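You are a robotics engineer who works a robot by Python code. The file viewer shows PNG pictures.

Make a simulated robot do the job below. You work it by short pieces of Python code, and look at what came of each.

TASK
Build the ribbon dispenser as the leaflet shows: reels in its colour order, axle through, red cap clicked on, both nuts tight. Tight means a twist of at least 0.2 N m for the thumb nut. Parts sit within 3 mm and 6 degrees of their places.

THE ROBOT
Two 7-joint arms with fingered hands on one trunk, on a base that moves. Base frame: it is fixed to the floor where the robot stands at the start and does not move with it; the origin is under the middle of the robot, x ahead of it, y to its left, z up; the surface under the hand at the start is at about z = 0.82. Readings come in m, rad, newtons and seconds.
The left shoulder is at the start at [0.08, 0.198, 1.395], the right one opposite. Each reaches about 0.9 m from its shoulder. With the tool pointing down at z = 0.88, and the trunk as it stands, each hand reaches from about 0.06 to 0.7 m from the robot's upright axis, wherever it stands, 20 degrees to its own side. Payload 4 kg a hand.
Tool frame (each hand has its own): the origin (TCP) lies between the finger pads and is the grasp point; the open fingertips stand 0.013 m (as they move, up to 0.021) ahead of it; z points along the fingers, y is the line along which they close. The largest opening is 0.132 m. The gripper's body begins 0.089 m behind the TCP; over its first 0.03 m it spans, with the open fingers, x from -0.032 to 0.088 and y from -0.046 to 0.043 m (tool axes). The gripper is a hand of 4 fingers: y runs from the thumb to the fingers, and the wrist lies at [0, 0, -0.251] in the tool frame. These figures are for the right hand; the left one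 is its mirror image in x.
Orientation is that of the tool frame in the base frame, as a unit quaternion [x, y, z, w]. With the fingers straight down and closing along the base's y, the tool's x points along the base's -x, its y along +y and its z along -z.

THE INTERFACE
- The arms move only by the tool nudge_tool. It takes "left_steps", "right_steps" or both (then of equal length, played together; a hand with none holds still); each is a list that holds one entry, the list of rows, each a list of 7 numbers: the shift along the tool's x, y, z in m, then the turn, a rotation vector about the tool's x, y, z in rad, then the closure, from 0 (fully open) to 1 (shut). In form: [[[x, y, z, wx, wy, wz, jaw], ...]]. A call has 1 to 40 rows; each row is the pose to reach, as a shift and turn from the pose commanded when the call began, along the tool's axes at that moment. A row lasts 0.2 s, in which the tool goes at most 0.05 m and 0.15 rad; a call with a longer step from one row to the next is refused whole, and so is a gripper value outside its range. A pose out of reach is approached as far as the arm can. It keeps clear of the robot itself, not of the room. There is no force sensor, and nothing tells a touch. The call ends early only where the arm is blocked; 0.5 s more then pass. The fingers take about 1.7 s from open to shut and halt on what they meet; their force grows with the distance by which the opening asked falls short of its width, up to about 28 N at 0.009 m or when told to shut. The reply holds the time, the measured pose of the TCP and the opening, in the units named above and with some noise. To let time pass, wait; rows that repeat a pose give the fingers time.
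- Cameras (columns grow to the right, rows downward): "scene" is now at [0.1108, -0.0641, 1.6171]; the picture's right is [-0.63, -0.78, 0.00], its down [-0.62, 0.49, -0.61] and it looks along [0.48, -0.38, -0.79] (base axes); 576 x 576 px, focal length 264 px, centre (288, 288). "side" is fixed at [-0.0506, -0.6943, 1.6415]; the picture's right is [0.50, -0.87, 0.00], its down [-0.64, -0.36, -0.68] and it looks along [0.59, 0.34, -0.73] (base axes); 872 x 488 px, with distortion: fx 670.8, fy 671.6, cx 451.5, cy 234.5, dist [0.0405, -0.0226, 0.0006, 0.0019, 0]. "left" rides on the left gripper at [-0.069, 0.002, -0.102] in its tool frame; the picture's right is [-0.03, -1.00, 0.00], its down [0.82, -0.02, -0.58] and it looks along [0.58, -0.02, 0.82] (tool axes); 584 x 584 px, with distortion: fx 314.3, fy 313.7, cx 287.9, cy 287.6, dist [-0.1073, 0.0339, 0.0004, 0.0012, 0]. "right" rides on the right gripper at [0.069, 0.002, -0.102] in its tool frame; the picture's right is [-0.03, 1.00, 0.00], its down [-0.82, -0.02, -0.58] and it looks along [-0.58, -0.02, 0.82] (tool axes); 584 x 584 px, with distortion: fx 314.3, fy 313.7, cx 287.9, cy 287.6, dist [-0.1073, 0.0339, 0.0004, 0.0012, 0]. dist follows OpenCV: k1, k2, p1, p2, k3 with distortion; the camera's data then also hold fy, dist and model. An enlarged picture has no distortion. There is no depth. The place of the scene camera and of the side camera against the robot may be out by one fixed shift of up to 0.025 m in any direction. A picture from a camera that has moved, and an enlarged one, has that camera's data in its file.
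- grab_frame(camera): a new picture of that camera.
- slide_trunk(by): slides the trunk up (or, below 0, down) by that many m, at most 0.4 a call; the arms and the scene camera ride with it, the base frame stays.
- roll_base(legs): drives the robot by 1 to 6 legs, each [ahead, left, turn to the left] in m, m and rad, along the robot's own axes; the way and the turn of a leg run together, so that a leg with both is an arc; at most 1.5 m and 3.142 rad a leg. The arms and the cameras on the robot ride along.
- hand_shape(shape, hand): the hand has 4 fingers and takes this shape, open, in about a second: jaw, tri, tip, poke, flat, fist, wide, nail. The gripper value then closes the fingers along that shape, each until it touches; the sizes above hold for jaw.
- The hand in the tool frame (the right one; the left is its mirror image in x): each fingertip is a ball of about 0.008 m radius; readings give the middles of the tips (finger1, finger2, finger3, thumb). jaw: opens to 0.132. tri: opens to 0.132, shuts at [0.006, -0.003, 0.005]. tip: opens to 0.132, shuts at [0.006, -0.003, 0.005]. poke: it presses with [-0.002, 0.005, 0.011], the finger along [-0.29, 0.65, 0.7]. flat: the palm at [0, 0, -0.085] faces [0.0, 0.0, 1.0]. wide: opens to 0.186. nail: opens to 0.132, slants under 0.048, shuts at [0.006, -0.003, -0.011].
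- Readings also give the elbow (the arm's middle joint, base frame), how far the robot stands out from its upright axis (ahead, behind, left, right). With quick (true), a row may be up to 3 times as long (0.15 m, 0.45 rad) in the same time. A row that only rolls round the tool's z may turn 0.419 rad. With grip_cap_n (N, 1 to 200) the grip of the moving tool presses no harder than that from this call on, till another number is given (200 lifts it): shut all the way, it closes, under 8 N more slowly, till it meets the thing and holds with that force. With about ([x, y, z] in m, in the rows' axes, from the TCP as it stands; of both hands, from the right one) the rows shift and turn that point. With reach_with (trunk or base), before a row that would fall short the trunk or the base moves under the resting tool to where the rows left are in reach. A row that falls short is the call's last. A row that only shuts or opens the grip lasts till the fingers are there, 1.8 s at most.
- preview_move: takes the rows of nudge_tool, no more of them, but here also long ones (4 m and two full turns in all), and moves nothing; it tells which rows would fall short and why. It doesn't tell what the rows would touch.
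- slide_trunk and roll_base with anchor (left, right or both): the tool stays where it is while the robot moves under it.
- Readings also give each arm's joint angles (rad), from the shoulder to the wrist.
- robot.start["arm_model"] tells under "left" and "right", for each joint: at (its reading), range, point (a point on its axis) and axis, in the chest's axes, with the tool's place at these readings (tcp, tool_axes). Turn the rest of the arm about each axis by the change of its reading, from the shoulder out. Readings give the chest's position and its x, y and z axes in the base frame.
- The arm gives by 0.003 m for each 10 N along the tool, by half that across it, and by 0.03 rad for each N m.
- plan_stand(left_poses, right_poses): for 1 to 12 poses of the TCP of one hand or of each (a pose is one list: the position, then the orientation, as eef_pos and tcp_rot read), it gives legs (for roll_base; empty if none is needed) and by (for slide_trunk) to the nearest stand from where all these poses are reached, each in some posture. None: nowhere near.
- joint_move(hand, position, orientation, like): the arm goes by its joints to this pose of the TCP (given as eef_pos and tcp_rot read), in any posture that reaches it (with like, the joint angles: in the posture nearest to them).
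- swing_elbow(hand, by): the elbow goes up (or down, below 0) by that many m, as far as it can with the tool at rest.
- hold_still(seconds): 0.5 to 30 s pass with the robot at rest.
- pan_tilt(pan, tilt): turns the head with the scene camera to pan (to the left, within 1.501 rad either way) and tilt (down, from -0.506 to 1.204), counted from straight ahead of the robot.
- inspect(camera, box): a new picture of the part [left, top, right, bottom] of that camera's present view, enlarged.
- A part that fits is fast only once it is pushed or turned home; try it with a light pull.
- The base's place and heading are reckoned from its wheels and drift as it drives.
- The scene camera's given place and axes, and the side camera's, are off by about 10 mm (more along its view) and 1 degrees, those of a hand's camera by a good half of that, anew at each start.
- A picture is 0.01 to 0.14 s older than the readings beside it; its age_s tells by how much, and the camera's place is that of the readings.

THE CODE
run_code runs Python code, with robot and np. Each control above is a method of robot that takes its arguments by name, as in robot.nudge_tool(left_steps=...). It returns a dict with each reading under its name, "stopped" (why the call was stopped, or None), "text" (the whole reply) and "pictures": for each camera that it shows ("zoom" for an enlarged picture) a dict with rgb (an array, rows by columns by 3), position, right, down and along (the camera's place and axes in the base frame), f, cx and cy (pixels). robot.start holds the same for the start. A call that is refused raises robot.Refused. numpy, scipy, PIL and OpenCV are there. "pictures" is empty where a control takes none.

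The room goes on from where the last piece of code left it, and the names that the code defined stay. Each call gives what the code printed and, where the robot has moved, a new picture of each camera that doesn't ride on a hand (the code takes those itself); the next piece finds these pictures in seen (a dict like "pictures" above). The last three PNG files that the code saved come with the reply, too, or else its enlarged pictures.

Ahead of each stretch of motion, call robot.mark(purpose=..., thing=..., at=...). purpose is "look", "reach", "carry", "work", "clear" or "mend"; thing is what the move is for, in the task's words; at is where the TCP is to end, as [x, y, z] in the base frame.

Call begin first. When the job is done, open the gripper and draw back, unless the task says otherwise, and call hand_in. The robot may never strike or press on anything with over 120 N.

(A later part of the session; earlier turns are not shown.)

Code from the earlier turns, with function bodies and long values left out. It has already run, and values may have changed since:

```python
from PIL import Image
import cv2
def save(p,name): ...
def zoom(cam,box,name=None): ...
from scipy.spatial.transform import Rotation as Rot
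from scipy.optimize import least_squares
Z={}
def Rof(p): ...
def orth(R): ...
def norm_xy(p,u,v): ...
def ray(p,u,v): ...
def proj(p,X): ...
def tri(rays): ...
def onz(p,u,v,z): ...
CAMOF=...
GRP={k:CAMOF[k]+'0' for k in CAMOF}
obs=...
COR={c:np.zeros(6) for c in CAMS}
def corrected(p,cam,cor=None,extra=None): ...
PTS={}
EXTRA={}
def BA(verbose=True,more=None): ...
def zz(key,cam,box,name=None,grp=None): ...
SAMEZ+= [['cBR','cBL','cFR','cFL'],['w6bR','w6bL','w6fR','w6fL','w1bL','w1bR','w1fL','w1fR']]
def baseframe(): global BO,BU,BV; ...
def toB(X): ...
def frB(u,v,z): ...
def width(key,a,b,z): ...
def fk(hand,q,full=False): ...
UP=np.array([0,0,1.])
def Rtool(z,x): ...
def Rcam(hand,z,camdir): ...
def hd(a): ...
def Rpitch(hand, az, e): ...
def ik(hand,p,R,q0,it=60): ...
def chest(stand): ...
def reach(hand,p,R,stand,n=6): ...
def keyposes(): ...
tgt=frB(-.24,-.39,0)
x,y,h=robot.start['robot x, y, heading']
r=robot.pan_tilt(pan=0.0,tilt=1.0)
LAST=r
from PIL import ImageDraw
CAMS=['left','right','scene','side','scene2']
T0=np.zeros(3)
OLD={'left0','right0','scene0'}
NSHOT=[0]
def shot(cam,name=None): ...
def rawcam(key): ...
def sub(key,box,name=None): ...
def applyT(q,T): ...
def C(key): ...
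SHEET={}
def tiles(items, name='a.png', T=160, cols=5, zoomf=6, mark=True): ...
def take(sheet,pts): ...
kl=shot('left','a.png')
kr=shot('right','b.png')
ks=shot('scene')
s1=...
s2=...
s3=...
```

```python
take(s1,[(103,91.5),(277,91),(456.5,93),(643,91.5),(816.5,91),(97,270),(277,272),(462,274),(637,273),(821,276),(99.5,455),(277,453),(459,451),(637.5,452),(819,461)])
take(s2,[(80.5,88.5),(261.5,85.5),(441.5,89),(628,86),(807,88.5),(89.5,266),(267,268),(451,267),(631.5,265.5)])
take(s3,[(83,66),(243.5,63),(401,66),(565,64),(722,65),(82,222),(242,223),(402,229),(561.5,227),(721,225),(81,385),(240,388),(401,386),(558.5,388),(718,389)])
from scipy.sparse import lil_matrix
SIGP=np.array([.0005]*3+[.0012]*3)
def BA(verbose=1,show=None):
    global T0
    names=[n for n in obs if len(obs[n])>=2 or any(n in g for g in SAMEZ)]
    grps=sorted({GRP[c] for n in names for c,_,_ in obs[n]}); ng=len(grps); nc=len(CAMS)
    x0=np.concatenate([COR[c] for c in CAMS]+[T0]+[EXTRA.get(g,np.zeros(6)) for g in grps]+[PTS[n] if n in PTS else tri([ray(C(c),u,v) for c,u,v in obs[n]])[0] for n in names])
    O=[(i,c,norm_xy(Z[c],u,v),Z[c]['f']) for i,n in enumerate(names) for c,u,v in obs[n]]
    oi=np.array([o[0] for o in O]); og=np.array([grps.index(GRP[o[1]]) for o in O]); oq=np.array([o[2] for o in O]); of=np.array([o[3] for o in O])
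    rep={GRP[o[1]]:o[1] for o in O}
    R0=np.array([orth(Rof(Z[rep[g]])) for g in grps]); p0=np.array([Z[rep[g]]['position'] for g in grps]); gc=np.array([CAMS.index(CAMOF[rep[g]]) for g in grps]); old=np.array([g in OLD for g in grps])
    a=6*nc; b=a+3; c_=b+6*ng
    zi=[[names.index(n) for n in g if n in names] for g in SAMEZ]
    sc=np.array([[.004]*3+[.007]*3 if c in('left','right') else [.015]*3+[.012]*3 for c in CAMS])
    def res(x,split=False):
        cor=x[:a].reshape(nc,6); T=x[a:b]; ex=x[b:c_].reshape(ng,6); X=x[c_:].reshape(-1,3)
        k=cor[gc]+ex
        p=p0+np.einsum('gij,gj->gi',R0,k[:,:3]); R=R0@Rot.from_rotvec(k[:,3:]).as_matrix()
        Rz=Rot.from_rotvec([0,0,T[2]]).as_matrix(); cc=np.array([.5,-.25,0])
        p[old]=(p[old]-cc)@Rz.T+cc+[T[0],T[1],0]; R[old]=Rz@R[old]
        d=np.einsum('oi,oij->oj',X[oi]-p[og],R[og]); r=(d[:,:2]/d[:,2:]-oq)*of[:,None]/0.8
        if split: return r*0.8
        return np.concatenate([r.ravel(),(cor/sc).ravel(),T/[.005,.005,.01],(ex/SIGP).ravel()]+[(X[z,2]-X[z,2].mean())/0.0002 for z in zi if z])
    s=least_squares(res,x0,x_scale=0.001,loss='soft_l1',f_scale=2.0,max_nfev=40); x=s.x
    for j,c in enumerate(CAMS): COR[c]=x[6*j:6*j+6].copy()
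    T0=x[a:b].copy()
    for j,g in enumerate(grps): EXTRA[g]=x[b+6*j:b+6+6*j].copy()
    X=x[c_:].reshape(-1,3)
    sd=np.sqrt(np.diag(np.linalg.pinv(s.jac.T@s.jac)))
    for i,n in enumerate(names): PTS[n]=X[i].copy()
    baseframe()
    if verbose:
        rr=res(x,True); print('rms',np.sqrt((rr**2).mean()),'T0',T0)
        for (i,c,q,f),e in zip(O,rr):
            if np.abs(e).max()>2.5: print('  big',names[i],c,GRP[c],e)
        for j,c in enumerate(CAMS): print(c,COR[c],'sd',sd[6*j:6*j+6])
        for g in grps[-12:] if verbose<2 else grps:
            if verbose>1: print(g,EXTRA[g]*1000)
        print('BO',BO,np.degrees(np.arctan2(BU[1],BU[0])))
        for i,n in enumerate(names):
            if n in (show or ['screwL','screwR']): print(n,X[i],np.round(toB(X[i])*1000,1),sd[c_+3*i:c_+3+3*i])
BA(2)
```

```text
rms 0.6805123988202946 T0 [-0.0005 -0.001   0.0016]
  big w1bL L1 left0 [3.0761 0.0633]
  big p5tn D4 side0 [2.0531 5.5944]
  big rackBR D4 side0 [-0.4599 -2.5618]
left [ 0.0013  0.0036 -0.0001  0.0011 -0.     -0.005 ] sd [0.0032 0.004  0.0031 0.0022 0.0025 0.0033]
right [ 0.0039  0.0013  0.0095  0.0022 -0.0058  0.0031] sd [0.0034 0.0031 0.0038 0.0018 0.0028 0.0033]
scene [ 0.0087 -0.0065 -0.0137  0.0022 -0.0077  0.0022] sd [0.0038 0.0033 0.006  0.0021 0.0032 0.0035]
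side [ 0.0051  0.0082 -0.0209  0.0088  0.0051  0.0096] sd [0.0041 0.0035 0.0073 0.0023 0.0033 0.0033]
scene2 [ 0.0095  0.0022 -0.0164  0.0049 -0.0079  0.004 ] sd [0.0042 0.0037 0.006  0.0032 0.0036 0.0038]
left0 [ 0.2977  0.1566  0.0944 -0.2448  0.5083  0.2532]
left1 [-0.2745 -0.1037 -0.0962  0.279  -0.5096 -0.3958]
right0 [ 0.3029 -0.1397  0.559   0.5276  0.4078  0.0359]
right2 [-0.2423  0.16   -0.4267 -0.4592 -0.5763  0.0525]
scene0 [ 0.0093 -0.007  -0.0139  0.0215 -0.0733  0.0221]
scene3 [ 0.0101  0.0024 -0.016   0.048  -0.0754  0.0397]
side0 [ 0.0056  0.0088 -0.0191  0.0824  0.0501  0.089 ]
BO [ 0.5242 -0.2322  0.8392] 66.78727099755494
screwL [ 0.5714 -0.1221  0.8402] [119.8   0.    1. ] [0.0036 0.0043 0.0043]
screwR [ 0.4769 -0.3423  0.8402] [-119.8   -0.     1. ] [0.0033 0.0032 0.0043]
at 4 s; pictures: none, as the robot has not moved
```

```python
def toolpose(r,hand): return np.array(r[hand+'_eef_pos']),Rot.from_quat(r[hand+'_tcp_rot']).as_matrix()
# nominal camera mount in the tool frame, from readings
MOUNT={}
for hand,k0,k1 in [('left','left',kl),('right','right',kr)]:
    ts=[];Rs=[]
    for k,rr in[(k0,robot.start),(k1,LAST)]:
        p,R=toolpose(rr,hand); ts.append(R.T@(Z[k]['position']-p)); Rs.append(R.T@orth(Rof(Z[k])))
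        print(hand,ts[-1],Rs[-1].T.ravel())
    MOUNT[hand]=(np.mean(ts,0),orth(np.mean(Rs,0)))
def camtool(key):
    # picture's camera in the tool frame (corrected)
    hand=CAMOF[key]; t,R=MOUNT[hand]; q=dict(Z[key]); q['position']=t; q['right'],q['down'],q['along']=R.T
    return corrected(q,hand)
def sphere_outline(q,X,rad,n=60):
    d=np.array(X)-q['position'];L=np.linalg.norm(d);d/=L;a=np.cross(d,[0,1,.1]);a/=np.linalg.norm(a);b=np.cross(d,a)
    s=rad/L;t=np.linspace(0,2*np.pi,n)
    return proj(q,q['position']+np.sqrt(1-s*s)*d+s*(np.outer(np.cos(t),a)+np.outer(np.sin(t),b)))
def overlay(key,lines,name,dots=[],gain=1.0,col=(0,255,255)):
    a=np.clip((Z[key]['rgb']/255.)**(1/gain)*255,0,255).astype(np.uint8).copy()
    for L in lines:
        L=np.array(L); cv2.polylines(a,[np.round(L*16).astype(np.int32)],False,col,1,cv2.LINE_AA,4)
    for d in dots: cv2.circle(a,tuple(np.round(np.array(d)*16).astype(int)),24,(255,0,255),-1,cv2.LINE_AA,4)
    if name: Image.fromarray(a).save(name)
    return a
def side_by_side(arrs,name): 
    h=max(a.shape[0] for a in arrs); Image.fromarray(np.hstack([np.pad(a,((0,h-a.shape[0]),(0,0),(0,0))) for a in arrs])).save(name)
FT={}
for hand,k,nm in [('left',kl,'a.png'),('right',kr,'b.png')]:
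    ims=[]
    for j,box in enumerate([[20,190,160,330],[410,190,550,330]]):
        z=sub(k,box); FT[hand,j]=z
        ims.append(overlay(z,[sphere_outline(camtool(z),X,.008) for X in LAST[hand+'_fingertips']],None,gain=1.6))
    side_by_side(ims,nm)
```

```text
left [-0.0694  0.0027 -0.1025] [-0.0263 -0.9997 -0.0009  0.8156 -0.0209 -0.5782  0.578  -0.016   0.8159]
left [-0.0714  0.0014 -0.1021] [-0.0263 -0.9997  0.0005  0.8157 -0.0218 -0.578   0.5778 -0.0148  0.816 ]
right [ 0.0702  0.0033 -0.103 ] [-0.0255  0.9997  0.0014 -0.815  -0.0199 -0.5792 -0.5789 -0.0159  0.8152]
right [ 0.0698  0.0035 -0.1022] [-0.0261  0.9997 -0.0002 -0.816  -0.0214 -0.5776 -0.5774 -0.0149  0.8163]
at 4 s; pictures: a.png, b.png
```

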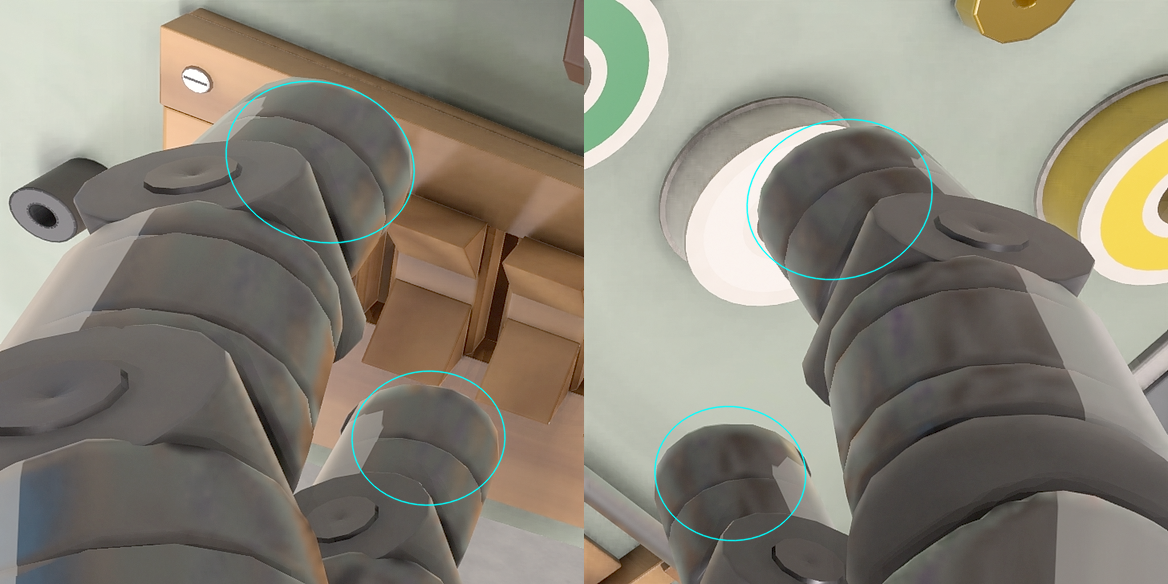

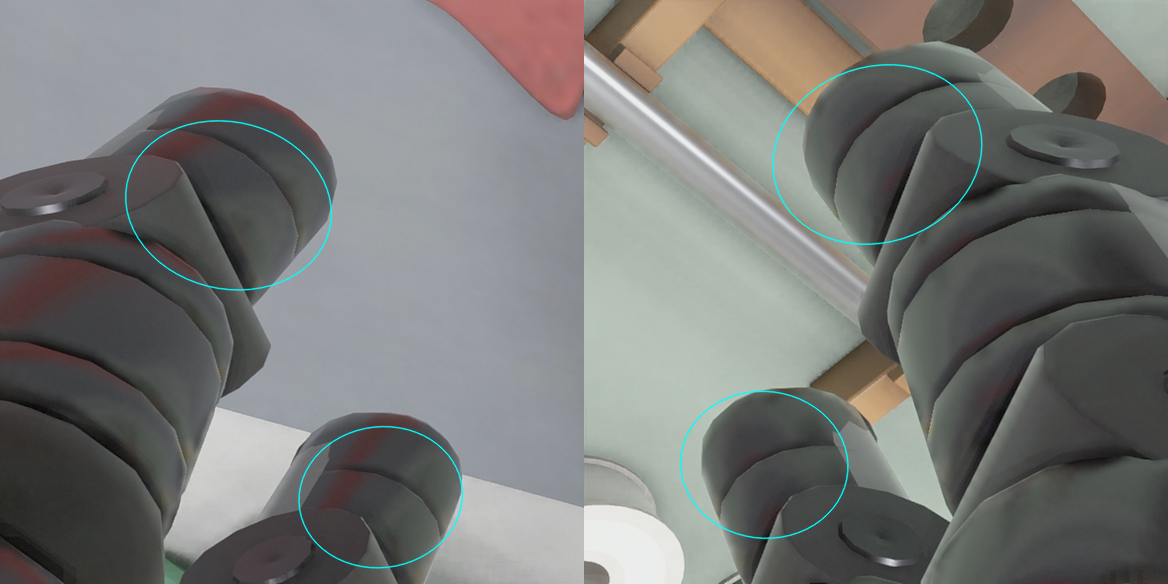

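```python
Rl=orth(np.array([[-0.0263,-0.9997,0.0],[0.8157,-0.0214,-0.578],[0.5779,-0.0152,0.816]]).T)
Rr=orth(np.array([[-0.0263,0.9997,0.0],[-0.8157,-0.0214,-0.578],[-0.5779,-0.0152,0.816]]).T)
MOUNT={'left':(np.array([-.0694,.0022,-.1023]),Rl),'right':(np.array([.0694,.0022,-.1023]),Rr)}
SIL={'left':[[(300,79),(340,80),(375,96),(400,125),(412,160),(410,185)],[(400,387),(440,384),(470,395),(490,415),(498,440)],[(757,215),(762,185),(785,153),(820,132),(860,125),(890,130)],[(655,480),(662,455),(690,432),(730,424),(765,430)]],
'right':[[(200,87),(245,88),(285,101),(317,131),(335,170),(333,200)],[(350,414),(400,413),(435,426),(455,450),(463,480)],[(803,145),(812,105),(845,68),(890,47),(935,41)],[(701,460),(707,432),(735,402),(775,388),(810,388)]]}
TIPN={'left':[(-.018,.074),(.018,.074),(-.018,-.074),(.018,-.074)],'right':[(.018,-.074),(-.018,-.074),(.018,.074),(-.018,.074)]}
SILR={}
for h in SIL:
    L=[]
    for j,pts in enumerate(SIL[h]):
        for x,y in pts:
            q=norm_xy(Z[FT[h,j//2]],x-584*(j//2),y); d=np.r_[q,1]; L.append((np.r_[TIPN[h][j],.005],d/np.linalg.norm(d)))
    SILR[h]=(np.array([l[0] for l in L]),np.array([l[1] for l in L]))
def silres(h,c,r,dy=0,dz=0):
    t,R=MOUNT[h]; o=t+R@c[:3]; D=SILR[h][1]@(R@Rot.from_rotvec(c[3:]).as_matrix()).T
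    X=SILR[h][0].copy(); X[:,1]+=np.sign(X[:,1])*dy; X[:,2]+=dz
    return np.linalg.norm(np.cross(X-o,D),axis=1)-r
def f(x): return np.r_[silres('left',np.r_[x[:3],COR['left'][3:]],x[6],x[7]),silres('right',np.r_[x[3:6],COR['right'][3:]],x[6],x[7]),x[7]*.3]
s=least_squares(f,np.r_[COR['left'][:3],COR['right'][:3],.008,0],x_scale=.001)
print(s.x*1000,np.round(s.fun*1000,2)); print(COR['left']*1000,COR['right']*1000)
```

```text
[ 1.5096  1.7068  3.3093  3.0515  2.388  13.6964  7.7485 -2.0149] [ 0.14  0.43  0.45  0.13 -0.06 -0.15  0.38  0.34  0.24  0.01 -0.34  0.17  0.06 -0.13 -0.27 -0.33 -0.33 -0.03  0.03 -0.33 -0.5  -0.15  0.45  0.43  0.51  0.15
 -0.06 -0.27  0.6   0.21  0.28  0.03 -0.07  0.19  0.04 -0.28 -0.52 -0.41  0.32  0.07 -0.4  -0.63 -0.41 -0.6 ]
[ 1.34    3.6239 -0.1103  1.1464 -0.0424 -5.0145] [ 3.8645  1.2762  9.4762  2.2141 -5.8352  3.0806]
at 4 s; pictures: none, as the robot has not moved
```

```python
import inspect as _ins
from scipy.spatial.transform import Slerp, RotationSpline
from scipy.interpolate import PchipInterpolator
from scipy.ndimage import gaussian_filter1d
SX=np.array([.008,0,0.])
def BA(verbose=1,show=None):
    global T0,SX
    names=[n for n in obs if len(obs[n])>=2 or any(n in g for g in SAMEZ)]
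    grps=sorted({GRP[c] for n in names for c,_,_ in obs[n]}); ng=len(grps); nc=len(CAMS)
    x0=np.concatenate([COR[c] for c in CAMS]+[T0,SX]+[EXTRA.get(g,np.zeros(6)) for g in grps]+[PTS[n] if n in PTS else tri([ray(C(c),u,v) for c,u,v in obs[n]])[0] for n in names])
    O=[(i,c,norm_xy(Z[c],u,v),Z[c]['f']) for i,n in enumerate(names) for c,u,v in obs[n]]
    oi=np.array([o[0] for o in O]); og=np.array([grps.index(GRP[o[1]]) for o in O]); oq=np.array([o[2] for o in O]); of=np.array([o[3] for o in O])
    rep={GRP[o[1]]:o[1] for o in O}
    R0=np.array([orth(Rof(Z[rep[g]])) for g in grps]); p0=np.array([Z[rep[g]]['position'] for g in grps]); gc=np.array([CAMS.index(CAMOF[rep[g]]) for g in grps]); old=np.array([g in OLD for g in grps])
    a=6*nc; b=a+6; c_=b+6*ng
    zi=[[names.index(n) for n in g if n in names] for g in SAMEZ]
    sc=np.array([[.005]*3+[.007]*3 if c in('left','right') else [.015]*3+[.012]*3 for c in CAMS])
    def res(x,split=False):
        cor=x[:a].reshape(nc,6); T=x[a:a+3]; S=x[a+3:b]; ex=x[b:c_].reshape(ng,6); X=x[c_:].reshape(-1,3)
        k=cor[gc]+ex
        p=p0+np.einsum('gij,gj->gi',R0,k[:,:3]); R=R0@Rot.from_rotvec(k[:,3:]).as_matrix()
        Rz=Rot.from_rotvec([0,0,T[2]]).as_matrix(); cc=np.array([.5,-.25,0])
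        p[old]=(p[old]-cc)@Rz.T+cc+[T[0],T[1],0]; R[old]=Rz@R[old]
        d=np.einsum('oi,oij->oj',X[oi]-p[og],R[og]); r=(d[:,:2]/d[:,2:]-oq)*of[:,None]/np.maximum(0.8,of*0.00012/d[:,2])[:,None]
        if split: return r*0.8
        return np.concatenate([r.ravel(),(cor/sc).ravel(),T/[.005,.005,.01],(ex/SIGP).ravel(),(S-[.008,0,0])/[.0005,.001,.0015],silres('left',cor[0],*S)/.0012,silres('right',cor[1],*S)/.0012]+[(X[z,2]-X[z,2].mean())/0.0002 for z in zi if z])
    s=least_squares(res,x0,x_scale=0.001,loss='soft_l1',f_scale=2.0,max_nfev=30); x=s.x
    for j,c in enumerate(CAMS): COR[c]=x[6*j:6*j+6].copy()
    T0=x[a:a+3].copy(); SX=x[a+3:b].copy()
    for j,g in enumerate(grps): EXTRA[g]=x[b+6*j:b+6+6*j].copy()
    X=x[c_:].reshape(-1,3)
    sd=np.sqrt(np.diag(np.linalg.pinv(s.jac.T@s.jac)))
    for i,n in enumerate(names): PTS[n]=X[i].copy()
    baseframe()
    if verbose:
        rr=res(x,True); print('rms',np.sqrt((rr**2).mean()),'T0',T0,'SX',SX*1000)
        for (i,c,q,f),e in zip(O,rr):
            if np.abs(e).max()>2.5: print('  big',names[i],c,GRP[c],e)
        for j,c in enumerate(CAMS[:2]): print(c,np.round(COR[c]*1000,1),'sd',np.round(sd[6*j:6*j+6]*1000,1))
        for g in grps:
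            if verbose>1 and g[0] in 'lr': print(g,np.round(EXTRA[g]*1000,2))
        print('BO',BO,np.degrees(np.arctan2(BU[1],BU[0])))
        for i,n in enumerate(names):
            if n in (show or ['screwL']): print(n,X[i],np.round(toB(X[i])*1000,1),np.round(1000*sd[c_+3*i:c_+3+3*i],1))
BA(2)
def posefromcam(key):
    t,Rm=MOUNT[CAMOF[key]]; R=orth(Rof(Z[key]))@Rm.T; return Z[key]['position']-R@t,R
CMD={'left':posefromcam(kl),'right':posefromcam(kr)}; JAW={'left':0.,'right':0.}
def jaw(op): return float(np.clip(1-op/0.132,0,1))
def plan(hand,wps,vl=0.04,va=0.12,smooth=0.8,end=0.35):
    # wps: list of (p,R,jaw[,speed factor]); returns absolute rows on a rounded path
    P=[CMD[hand][0]]+[np.array(w[0],float) for w in wps]; Rs=[CMD[hand][1]]
    J=[JAW[hand]]
    for w in wps: Rs.append(Rs[-1] if w[1] is None else w[1]); J.append(J[-1] if w[2] is None else w[2])
    T=[0]
    for i,w in enumerate(wps):
        f=w[3] if len(w)>3 else 1
        T.append(T[-1]+max(np.linalg.norm(P[i+1]-P[i])/vl/f,Rot.from_matrix(Rs[i+1]@Rs[i].T).magnitude()/va/min(1,f*2),abs(J[i+1]-J[i])*8.5,1e-3))
    T=np.array(T); tt=np.arange(-3,T[-1]+3,0.02); tc=np.clip(tt,0,T[-1])
    Pp=np.array([np.interp(tc,T,np.array(P)[:,k]) for k in range(3)]).T
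    Q=Slerp(T,Rot.from_matrix(Rs))(tc).as_quat()
    for i in range(1,len(Q)):
        if Q[i]@Q[i-1]<0: Q[i]*=-1
    Jj=np.interp(tc,T,J)
    if smooth:
        Pp=gaussian_filter1d(Pp,smooth*0.6/0.02,axis=0,mode='nearest');Q=gaussian_filter1d(Q,smooth*0.6/0.02,axis=0,mode='nearest')
    t0,t1=-0.6*smooth,T[-1]+0.8*smooth; n=int(np.ceil(t1-t0)); out=[]
    for t in np.linspace(t0,t1,n+1)[1:]:
        i=np.argmin(abs(tt-t)); out.append((Pp[i],Rot.from_quat(Q[i]).as_matrix(),float(Jj[i])))
    out[-1]=(P[-1],Rs[-1],J[-1])
    return out
def rel(hand,rows):
    p0,R0=CMD[hand]
    return [[*map(float,R0.T@(p-p0)),*map(float,Rot.from_matrix(R0.T@R).as_rotvec()),float(j)] for p,R,j in rows]
def report(r,hand):
    p,R=toolpose(r,hand); pc,Rc=CMD[hand]; d=p-pc
    print(f"t={r['time']} {hand} stop={r['stopped']} B={np.round(toB(p)*1000,1)} err(uvz)={np.round(np.array([d@BU,d@BV,d[2]])*1000,1)} rot={np.round(Rot.from_matrix(R@Rc.T).as_rotvec()@np.array([BU,BV,UP]).T*1000)} gap={r[hand+'_finger_gap']} q={r[hand+'_joint angles']}")
def run(hand,rows,other=None,**kw):
    global LAST
    todo={hand:list(rows)}
    if other:
        oh='left' if hand=='right' else 'right'; todo[oh]=list(other)
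        n=max(map(len,todo.values()))
        for h in todo: todo[h]+= [todo[h][-1]]*(n-len(todo[h]))
    while todo[hand]:
        ch={h:todo[h][:40] for h in todo}; todo={h:todo[h][40:] for h in todo}
        r=robot.nudge_tool(**{h+'_steps':[rel(h,ch[h])] for h in ch},**kw); LAST=r
        for h in ch: CMD[h]=(np.array(ch[h][-1][0]),ch[h][-1][1]); JAW[h]=ch[h][-1][2]; report(r,h)
        if r['stopped']: print(r['text']); break
    return r
def prev(hand,rows):
    st=max(1,int(np.ceil(len(rows)/40)))
    rr=rows[::-1][::st][::-1]
    r=robot.preview_move(**{hand+'_steps':[rel(hand,rr)]}); print(len(rows),'rows:',r['text']); return r
Rdn=Rpitch('left',0,90)
p3=frB(.0055,.1085,.056)
rows=plan('left',[(p3+[0,0,.045],Rdn,jaw(.022))])
prev('left',rows)
robot.mark(purpose='reach',thing='dark end plate',at=p3.tolist())
r=run('left',rows); print(r['text'])
k=shot('left','a.png'); p,R=posefromcam(k); print(p-CMD['left'][0],Rot.from_matrix(R@CMD['left'][1].T).as_rotvec())
```

```text
rms 0.6804006252114179 T0 [-0.0014 -0.0016  0.0015] SX [ 8.0223 -0.7218 -0.1502]
  big w1bL L1 left0 [3.0899 0.0659]
  big p5tn D4 side0 [2.0475 5.5898]
  big rackBR D4 side0 [-0.4582 -2.5456]
left [ 1.3  1.9  1.   1.2  2.1 -7.8] sd [0.5 1.  1.7 2.2 1.7 2. ]
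right [ 3.   2.5 12.1  2.6 -4.  -0. ] sd [0.5 1.  1.6 1.7 2.1 2. ]
left0 [ 0.32  0.18  0.06 -0.28  0.59  0.27]
left1 [-0.26 -0.06 -0.19  0.2  -0.5  -0.37]
right0 [ 0.32 -0.2   0.66  0.54  0.5   0.13]
right2 [-0.22  0.12 -0.38 -0.41 -0.58  0.07]
BO [ 0.5247 -0.233   0.8377] 66.98316409464272
screwL [ 0.5715 -0.1228  0.8388] [119.7  -0.    1. ] [1.1 1.  1.8]
9 rows: every row is in reach
left fingertips at the last pose, as now bent (base frame): [[0.671, -0.207, 0.935], [0.637, -0.193, 0.935], [0.579, -0.329, 0.935], [0.613, -0.343, 0.935]]
t=7.0 left stop=None B=[  7.  105.8 103.1] err(uvz)=[ 1.5 -2.7  2.1] rot=[3. 4. 1.] gap=0.0229 q=[-0.342, 0.367, 0.384, 1.112, 2.25, 2.372, -2.513]
time: 7.0
left_eef_pos: [0.6249, -0.2679, 0.9408]
left_tcp_rot: [0.199, 0.98, 0.002, -0.001]
left_finger_gap: 0.0229
left_shape: jaw
left_fingertips: [[-0.0179, 0.0185, 0.0052], [0.0177, 0.019, 0.0053], [0.0179, -0.0184, 0.0047], [-0.018, -0.0196, 0.0048]]
left_joint angles: [-0.342, 0.367, 0.384, 1.112, 2.25, 2.372, -2.513]
left_elbow: [0.3402, -0.1643, 1.1423]
right_eef_pos: [0.3722, -0.6824, 0.9859]
right_tcp_rot: [0.002, 1.0, 0.001, -0.001]
right_finger_gap: 0.1321
right_shape: jaw
right_fingertips: [[0.0181, 0.0739, 0.0051], [-0.0179, 0.074, 0.0053], [-0.0185, -0.0733, 0.0052], [0.0175, -0.0746, 0.0056]]
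right_joint angles: [0.702, -0.674, 1.145, 1.578, 1.887, 2.819, -0.386]
right_elbow: [0.1504, -0.4941, 1.1304]
left joints allow a turn about the tool's z of: [0.524, -5.585]
trunk travel left (down, up): [-0.804, 0.036]
robot x, y, heading: [0.0693, -0.2963, -0.001]
stands out: [0.648, 0.275, 0.283, 0.469]
chest position: [0.0723, -0.2967, 1.3941]
chest axes: [[1.0, -0.0046, -0.0019], [0.0046, 1.0, 0.0008], [0.0019, -0.0008, 1.0]]
head pan, tilt: [0.002, 0.998]
[-0.0019  0.0018  0.0023] [0.0038 0.0014 0.0009]
at 7 s; pictures: scene, side, a.png
```

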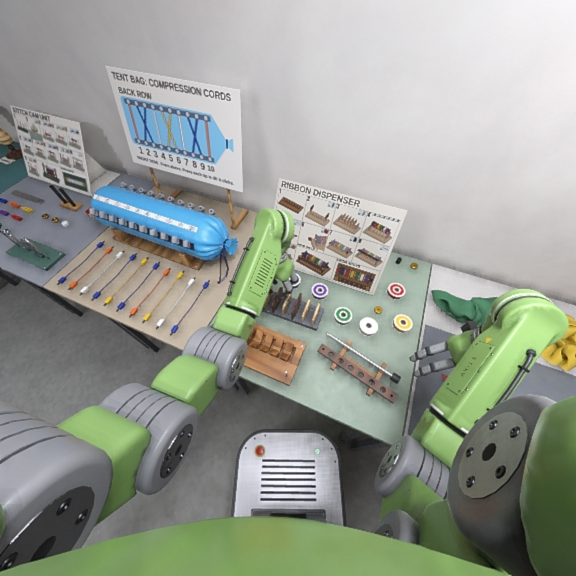

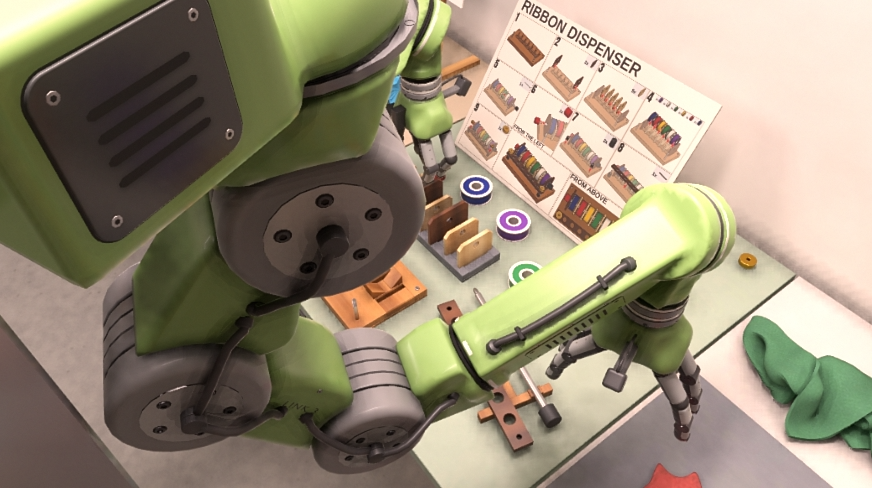

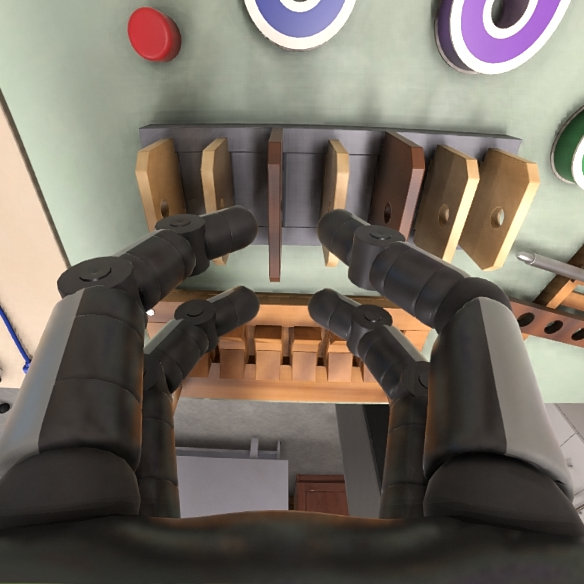

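```python
k4=k
def ontoolx(key,u,v,x):
    o,d=ray(camtool(key),u,v); return o+d*(x-o[0])/d[0]
for nm,uv,x in [('tip',(235,228),-.018),('dip',(182,224),-.028),('pip',(88,272),-.030),('tipR',(338,230),-.018),('dipR',(380,236),-.028),('dip far',(197,310),.008),('dipR far',(368,315),.008),('pip farR',(420,383),.006)]:
    print(nm,ontoolx(k4,*uv,x)*1000)
za=sub(k4,[130,110,350,330],'a.png'); zb=sub(k4,[320,110,550,330],'b.png')
zoom('side',[390,120,500,200],'c.png')
```

```text
tip [-18.      19.0831   4.6993]
dip [-28.      31.8779 -14.985 ]
pip [-30.      44.3283 -45.8883]
tipR [-18.     -19.3804   5.8104]
dipR [-28.     -27.3579 -19.1591]
dip far [  8.      32.6402 -12.1973]
dipR far [  8.     -31.7201 -12.2965]
pip farR [  6.     -40.2623 -45.3217]
at 7 s; pictures: a.png, b.png, c.png
```

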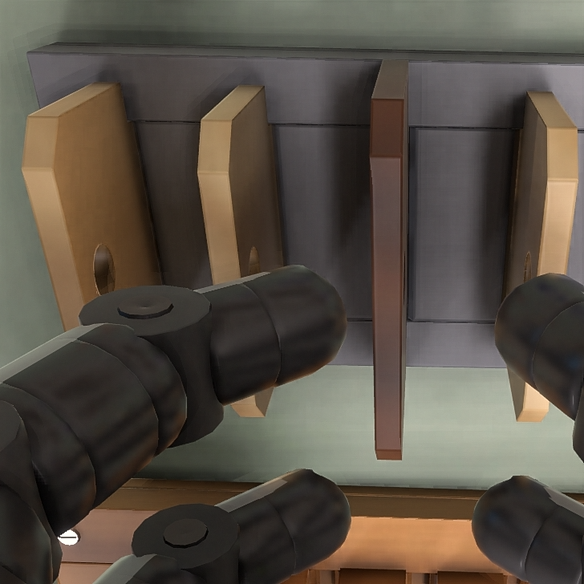

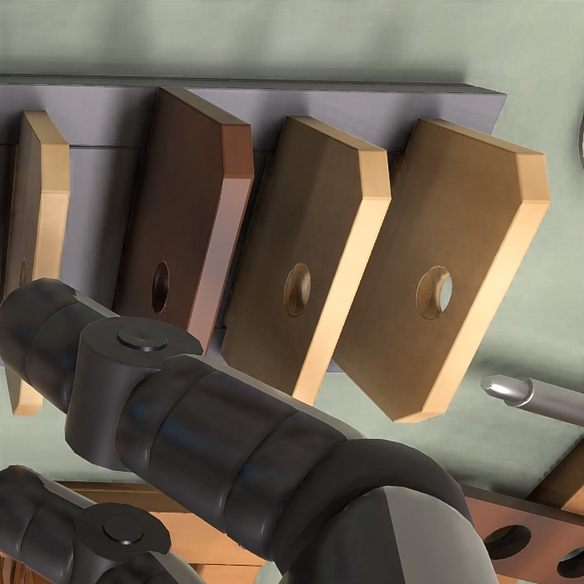

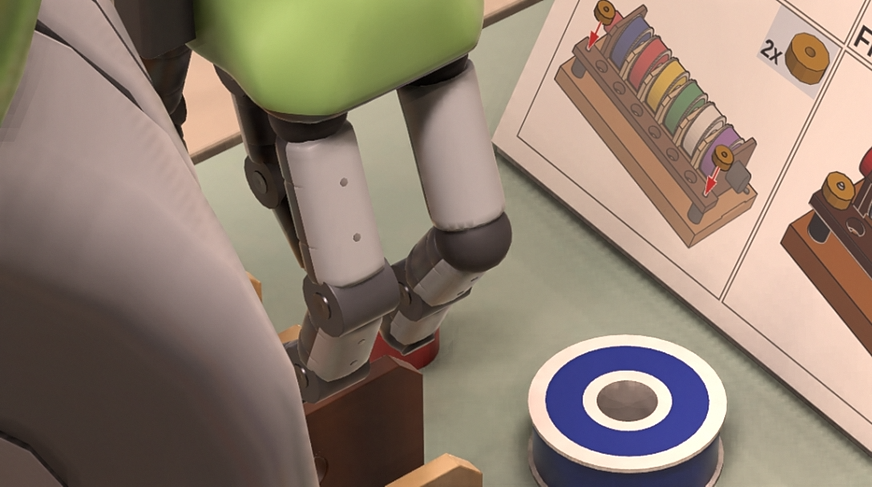

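```python
obs['p5tf'].append((zb,254,178)); obs['p7tf'].append((zb,551,200)); obs['p7tn'].append((zb,444,414)); obs['h1'].append((za,103,270)); obs['rackBR'].append((zb,506,93)); obs['screwL'].append((za,68,537))
obs['p5tn']=obs['p5tn'][:1]; obs['w1bL']=obs['w1bL'][:1]
obs['axtip']=[('R2',506,193),('D1',353,23),(zb,481,384)]
obs['bh1'].append((zb,508,542))
BA(2,show=['p5tf','p7tf','p7tn','h1','h7','rackBR','axtip'])
zd=toB(PTS['p5tf'])[2]; zl=(toB(PTS['p7tf'])[2]+toB(PTS['p7tn'])[2])/2
def B_at(key,uv,z): return np.round(toB(onz(C(key),*uv,BO[2]+z))*1000,1)
for nm,key,z,uvs in [('p3',za,zd,[(370,157),(401,157),(375,459),(402,459)]),('p5',zb,zd,[(222,178),(254,178)]),('p1',za,zl,[(23,166),(54,168)]),('p2',za,zl,[(198,171),(229,173),(243,417),(266,417)]),('p4',za,zl,[(547,178),(578,180),(521,421),(547,421)]),('p6',zb,zl,[(362,197),(391,198)]),('p7',zb,zl,[(521,199),(551,200),(420,413),(444,414)])]:
    print(nm,[B_at(key,uv,z).tolist() for uv in uvs])
print('TCP',toB(posefromcam(k4)[0])*1000)
```

```text
rms 0.674483027657222 T0 [-0.0021 -0.0002  0.0027] SX [ 8.1052 -0.3181 -0.0569]
  big p7tn D4 side0 [ 2.1843 -3.7028]
  big p5tf D4 side0 [-4.3642  1.1964]
  big rackBR D4 side0 [ 0.4817 -2.8484]
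left [ 1.1  1.7  0.2  1.3  2.5 -8.3] sd [0.5 1.  1.6 2.  1.6 1.9]
right [ 3.   2.4 11.6  2.6 -4.2 -0.5] sd [0.5 1.  1.6 1.7 1.9 1.9]
left0 [ 0.03  0.26  0.03 -0.61  0.62  0.51]
left1 [-0.95  0.24 -0.1  -0.19 -1.04 -0.99]
left49 [ 0.54 -0.69 -0.17  0.92  0.25  0.21]
right0 [ 0.05 -0.16  0.73  0.59 -0.05  0.32]
right2 [-0.01  0.1  -0.45 -0.48 -0.07 -0.17]
BO [ 0.5243 -0.2316  0.8377] 67.0523787746303
h7 [ 0.5763 -0.3924  0.8712] [-127.8  110.6   33.5] [0.9 0.6 1.8]
h1 [ 0.6531 -0.203   0.8709] [ 76.5 107.4  33.2] [0.9 0.7 1.8]
p7tn [ 0.551  -0.3825  0.8847] [-128.6   83.4   47. ] [0.6 0.6 1.7]
p7tf [ 0.6007 -0.4023  0.8853] [-127.4  136.9   47.6] [0.6 0.6 1.7]
p5tf [ 0.6312 -0.3414  0.8946] [-59.5 141.2  56.9] [0.7 0.6 1.7]
rackBR [ 0.6075 -0.421   0.8371] [-142.1  150.4   -0.6] [0.7 0.6 1.7]
axtip [ 0.5196 -0.4189  0.8388] [-174.4   68.6    1.1] [0.6 0.6 1.8]
p3 [[14.2, 139.9, 56.9], [8.7, 140.1, 56.9], [13.4, 74.0, 56.9], [7.2, 74.2, 56.9]]
p5 [[-53.2, 140.9, 56.9], [-59.4, 141.1, 56.9]]
p1 [[82.0, 133.5, 47.3], [76.1, 133.3, 47.3]]
p2 [[48.2, 133.8, 47.3], [42.2, 133.6, 47.3], [44.9, 78.2, 47.3], [39.5, 78.4, 47.3]]
p4 [[-19.6, 134.9, 47.3], [-25.7, 134.7, 47.3], [-20.5, 79.5, 47.3], [-26.6, 79.8, 47.3]]
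p6 [[-87.5, 135.9, 47.3], [-93.7, 135.9, 47.3]]
p7 [[-121.1, 136.7, 47.3], [-127.5, 136.7, 47.3], [-122.3, 83.9, 47.3], [-128.5, 83.8, 47.3]]
TCP [  5.1503 107.0258 103.4008]
at 7 s; pictures: none, as the robot has not moved
```

```python
def posevis(key):
    c=C(key); t=camtool(key); R=orth(Rof(c))@orth(Rof(t)).T; return c['position']-R@t['position'],R
def anchor(key,vis=True):
    CMD[CAMOF[key]]=posevis(key) if vis else posefromcam(key)
    p,R=CMD[CAMOF[key]]; print('anchor',CAMOF[key],np.round(toB(p)*1000,1))
def mm(u,v,z): return frB(u/1000,v/1000,z/1000)
anchor(k4)
Rrack=Rpitch('left',1.0,90)
rows=plan('left',[(mm(10.9,107.2,80),Rrack,None,.6),(mm(10.9,107.2,52),Rrack,None,.4)])
r=run('left',rows)
k=shot('left'); print(toB(posefromcam(k)[0])*1000)
z=sub(k,[180,150,400,370],'a.png')
```

```text
anchor left [  4.6 107.8 103.1]
t=8.2 left stop=None B=[ 14.  107.3  50.6] err(uvz)=[ 3.1  0.1 -1.4] rot=[-0. -2.  3.] gap=0.0233 q=[-0.325, 0.396, 0.257, 1.077, 2.402, 2.142, -2.365]
[ 12.8255 106.9576  50.6626]
at 8 s; pictures: scene, side, a.png
```

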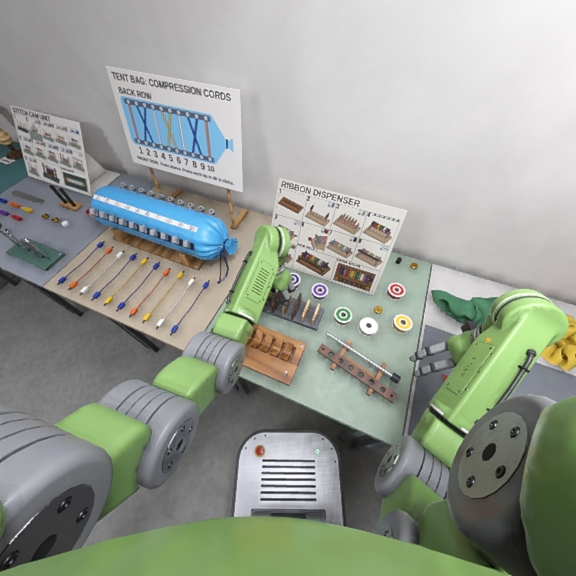

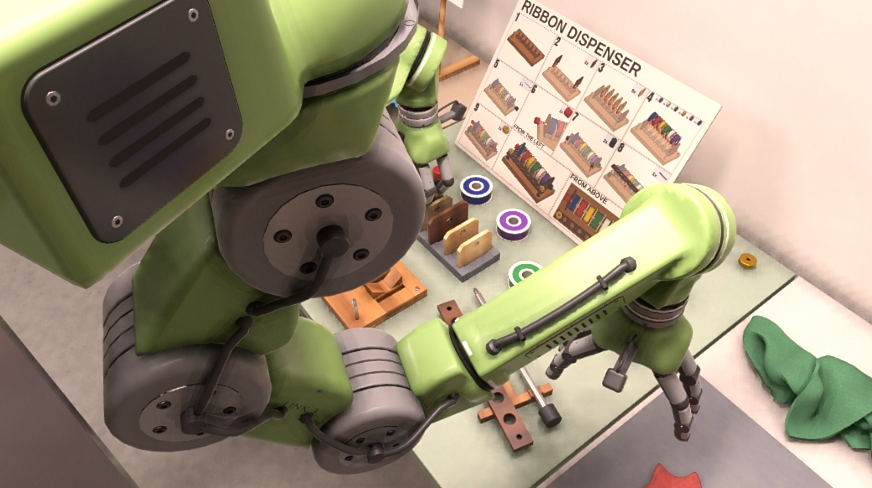

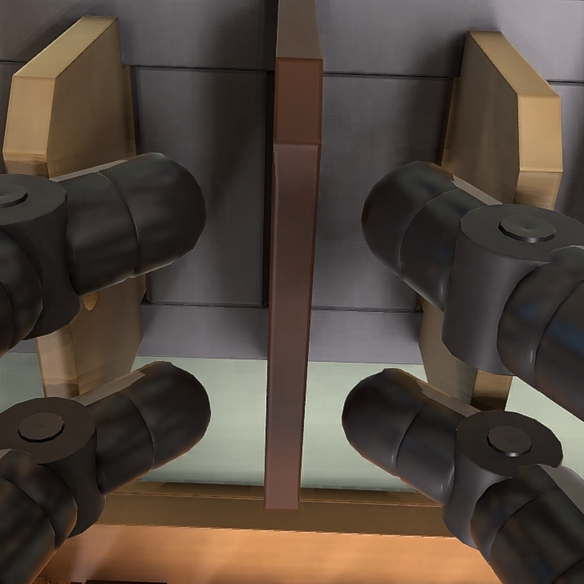

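```python
print([B_at(z,uv,zd).tolist() for uv in [(273,144),(319,144),(265,509),(299,509)]])
def intool(key,uv,ax,val):
    o,d=ray(camtool(key),*uv); return o+d*(val-o[ax])/d[ax]
print([np.round(intool(z,uv,2,-.0062)*1000,1).tolist() for uv in [(273,144),(319,144),(265,509),(299,509)]])
p,R=CMD['left']
rows=[(p-.0016*BU,R,jaw(.014)),(p-.0016*BU,R,jaw(.008)),(p-.0016*BU,R,1.0)]
r=run('left',rows,grip_cap_n=25); print(r['left_fingertips'])
k=shot('left'); print(toB(posefromcam(k)[0])*1000)
z=sub(k,[180,150,400,370],'a.png')
```

```text
[[15.2, 139.9, 56.9], [9.5, 140.2, 56.9], [13.9, 77.1, 56.9], [8.2, 77.4, 56.9]]
[[-33.0, 1.8, -6.2], [-33.2, -3.9, -6.2], [29.9, 1.6, -6.2], [29.7, -4.1, -6.2]]
t=10.0 left stop=None B=[ 11.8 107.   51.8] err(uvz)=[ 2.5 -0.2 -0.2] rot=[-2. -2.  3.] gap=0.0117 q=[-0.33, 0.393, 0.258, 1.08, 2.4, 2.143, -2.361]
[[-0.0179, 0.0069, 0.0024], [0.0174, 0.0082, 0.0017], [0.0177, -0.0086, 0.0015], [-0.019, -0.0076, 0.0019]]
[ 10.8548 106.2122  50.6879]
at 10 s; pictures: scene, side, a.png
```

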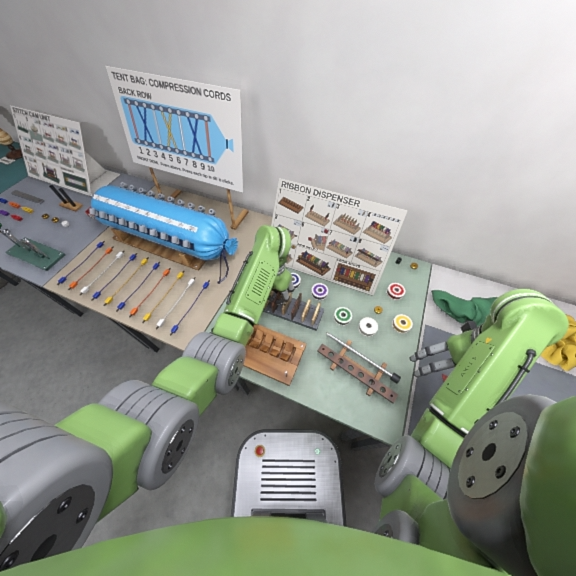

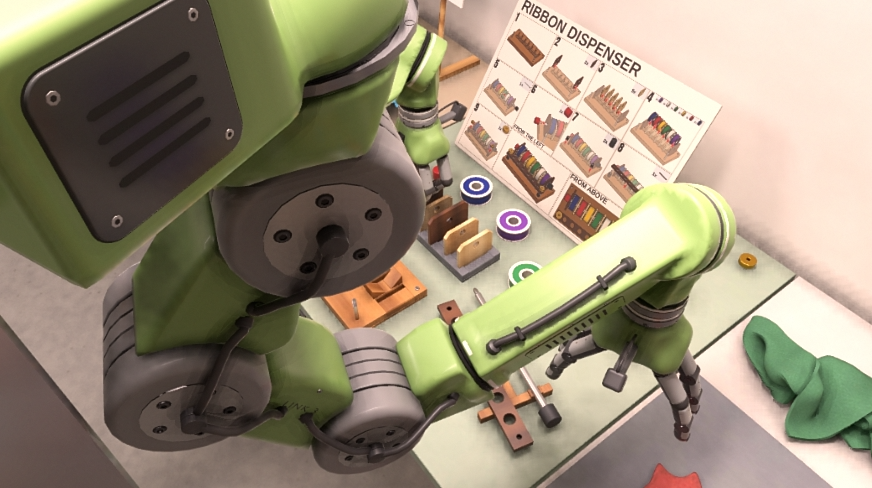

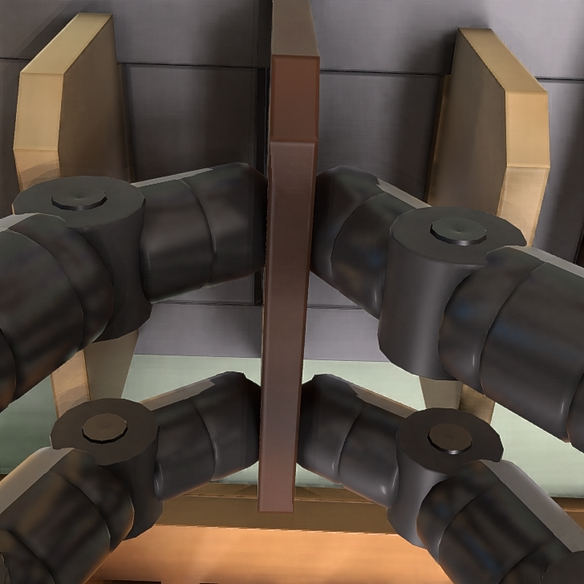

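```python
kgrip=k
print([np.round(intool(z,uv,2,-.0062)*1000,1).tolist() for uv in [(271,142),(318,142),(259,512),(294,512)]])
# true pose is about 1.5 mm left of and 1.3 mm under the tracked command
CMD['left']=(mm(10.9,106.6,50.7),CMD['left'][1])
robot.mark(purpose='carry',thing='dark end plate',at=mm(102,-37.7,51).tolist())
rows=plan('left',[(mm(10.9,106.6,68),Rrack,None,.25),(mm(10.9,100,125),Rrack,None,.8),(mm(102,-30,122),Rdn,None),(mm(102,-38.7,84),Rdn,None,.6)])
r=run('left',rows)
k=shot('left','a.png'); print(toB(posefromcam(k)[0])*1000)
z=sub(k,[180,120,400,340],'b.png')
ks=shot('scene'); sub(ks,[225,295,305,375],'c.png')
```

```text
[[-33.2, 2.0, -6.2], [-33.4, -3.7, -6.2], [30.6, 2.6, -6.2], [30.4, -3.3, -6.2]]
t=12.6 left stop=None B=[102.6 -37.6  86.1] err(uvz)=[0.6 1.1 2.1] rot=[-3. -5.  1.] gap=0.0117 q=[-0.058, -0.187, 0.681, 1.449, 2.147, 2.522, -2.908]
[101.9566 -39.3608  86.8848]
at 13 s; pictures: scene, side, a.png, b.png, c.png
```

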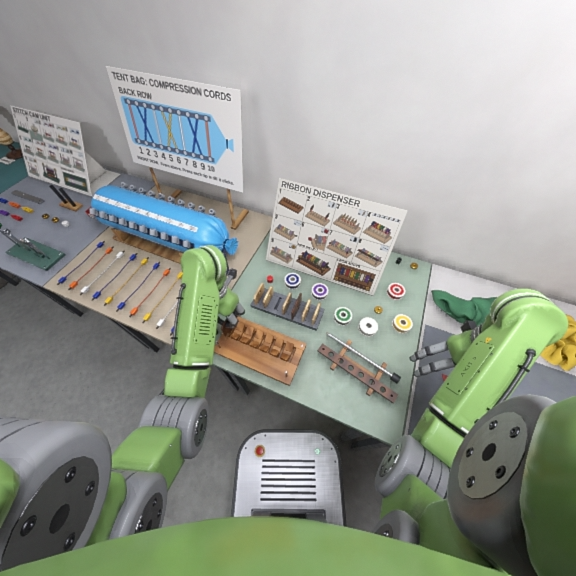

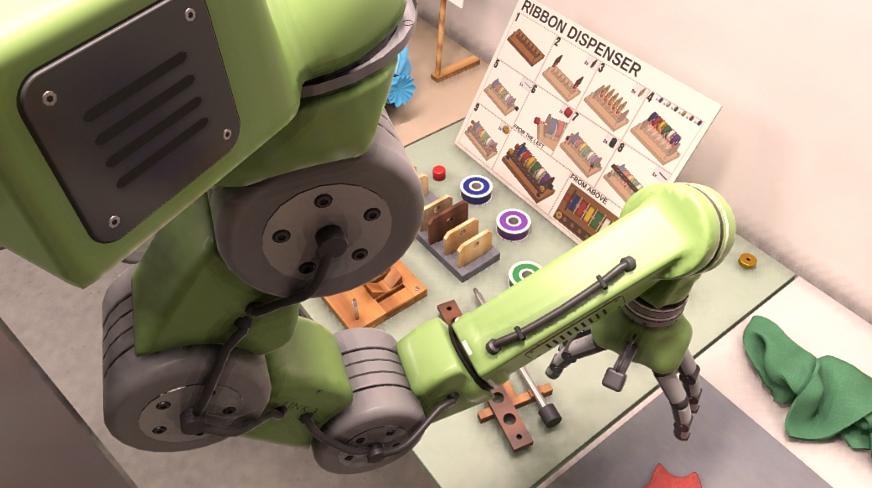

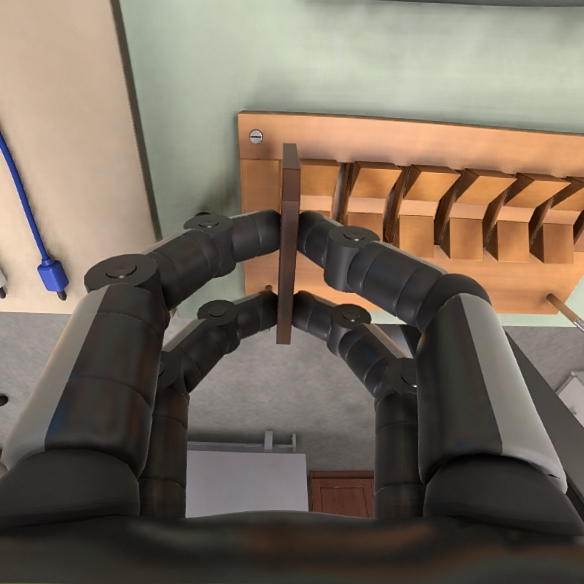

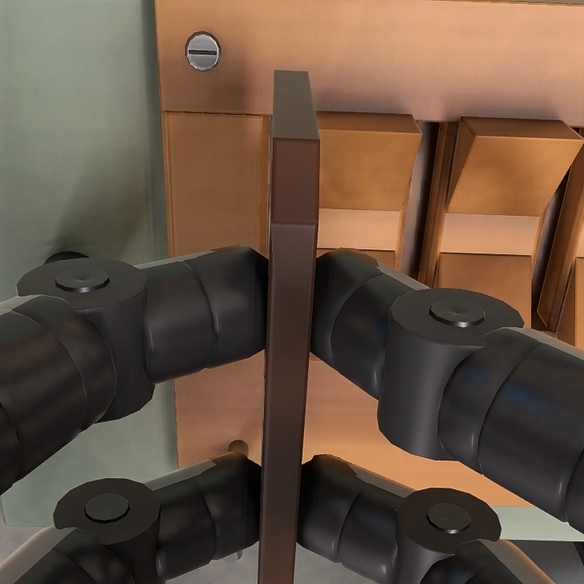

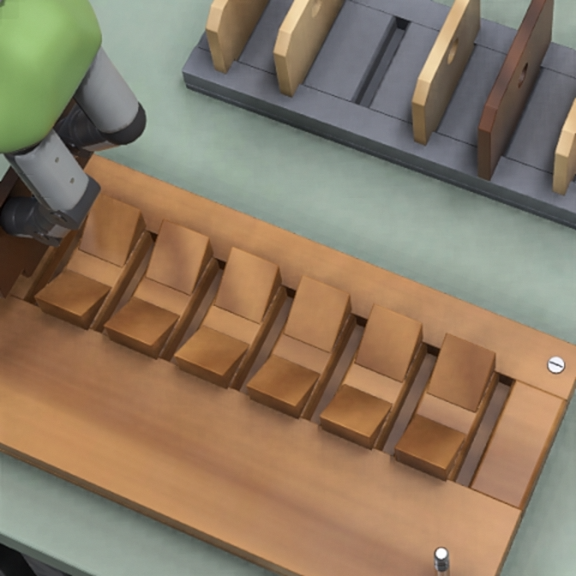

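```python
z2=sub(k,[380,130,584,334],'a.png')
print('bottom',[np.round(intool(z,uv,2,.0510)*1000,1).tolist() for uv in [(274,71),(308,71)]])
print('shoulder',[np.round(intool(z,uv,0,-.0415)*1000,1).tolist() for uv in [(273,138),(319,139),(274,71),(308,71)]])
print('top',[np.round(intool(z,uv,2,-.0062)*1000,1).tolist() for uv in [(271,224),(317,225)]])
for nm,uv,zz_ in [('screw',(202.5,51),.001),('w1bR',(421,132),.0178),('w2bL',(474,136),.0178),('w2i',(446,213),.001),('w2i',(541,214),.001),('slot2 far',(420,121),0),('slot2 far',(458,122),0),('slot1 far',(262,114),0),('edge',(161,111),0)]:
    print(nm,B_at(z,uv,zz_))
for nm,uv in [('a',(497,372)),('b',(517,380)),('c',(470,484)),('d',(447,478)),('screwR',(556,365))]: pass
zsb=sub(ks,[260,325,308,373],'b.png')
```

```text
bottom [[-40.5, 2.8, 51.0], [-40.7, -3.2, 51.0]]
shoulder [[-41.5, 2.1, 1.8], [-41.5, -3.7, 2.1], [-41.5, 2.7, 45.5], [-41.5, -3.1, 46.6]]
top [[-33.2, 2.1, -6.2], [-33.3, -3.6, -6.2]]
screw [120.1  -1.4   1. ]
w1bR [ 74.  -12.4  17.8]
w2bL [ 62.9 -12.8  17.8]
w2i [ 62.6 -34.6   1. ]
w2i [ 39.8 -34.1   1. ]
slot2 far [ 71.4 -14.2   0. ]
slot2 far [ 62.8 -14.1   0. ]
slot1 far [107.2 -13.9   0. ]
edge [129.8 -14.1   0. ]
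at 13 s; pictures: a.png, b.png
```

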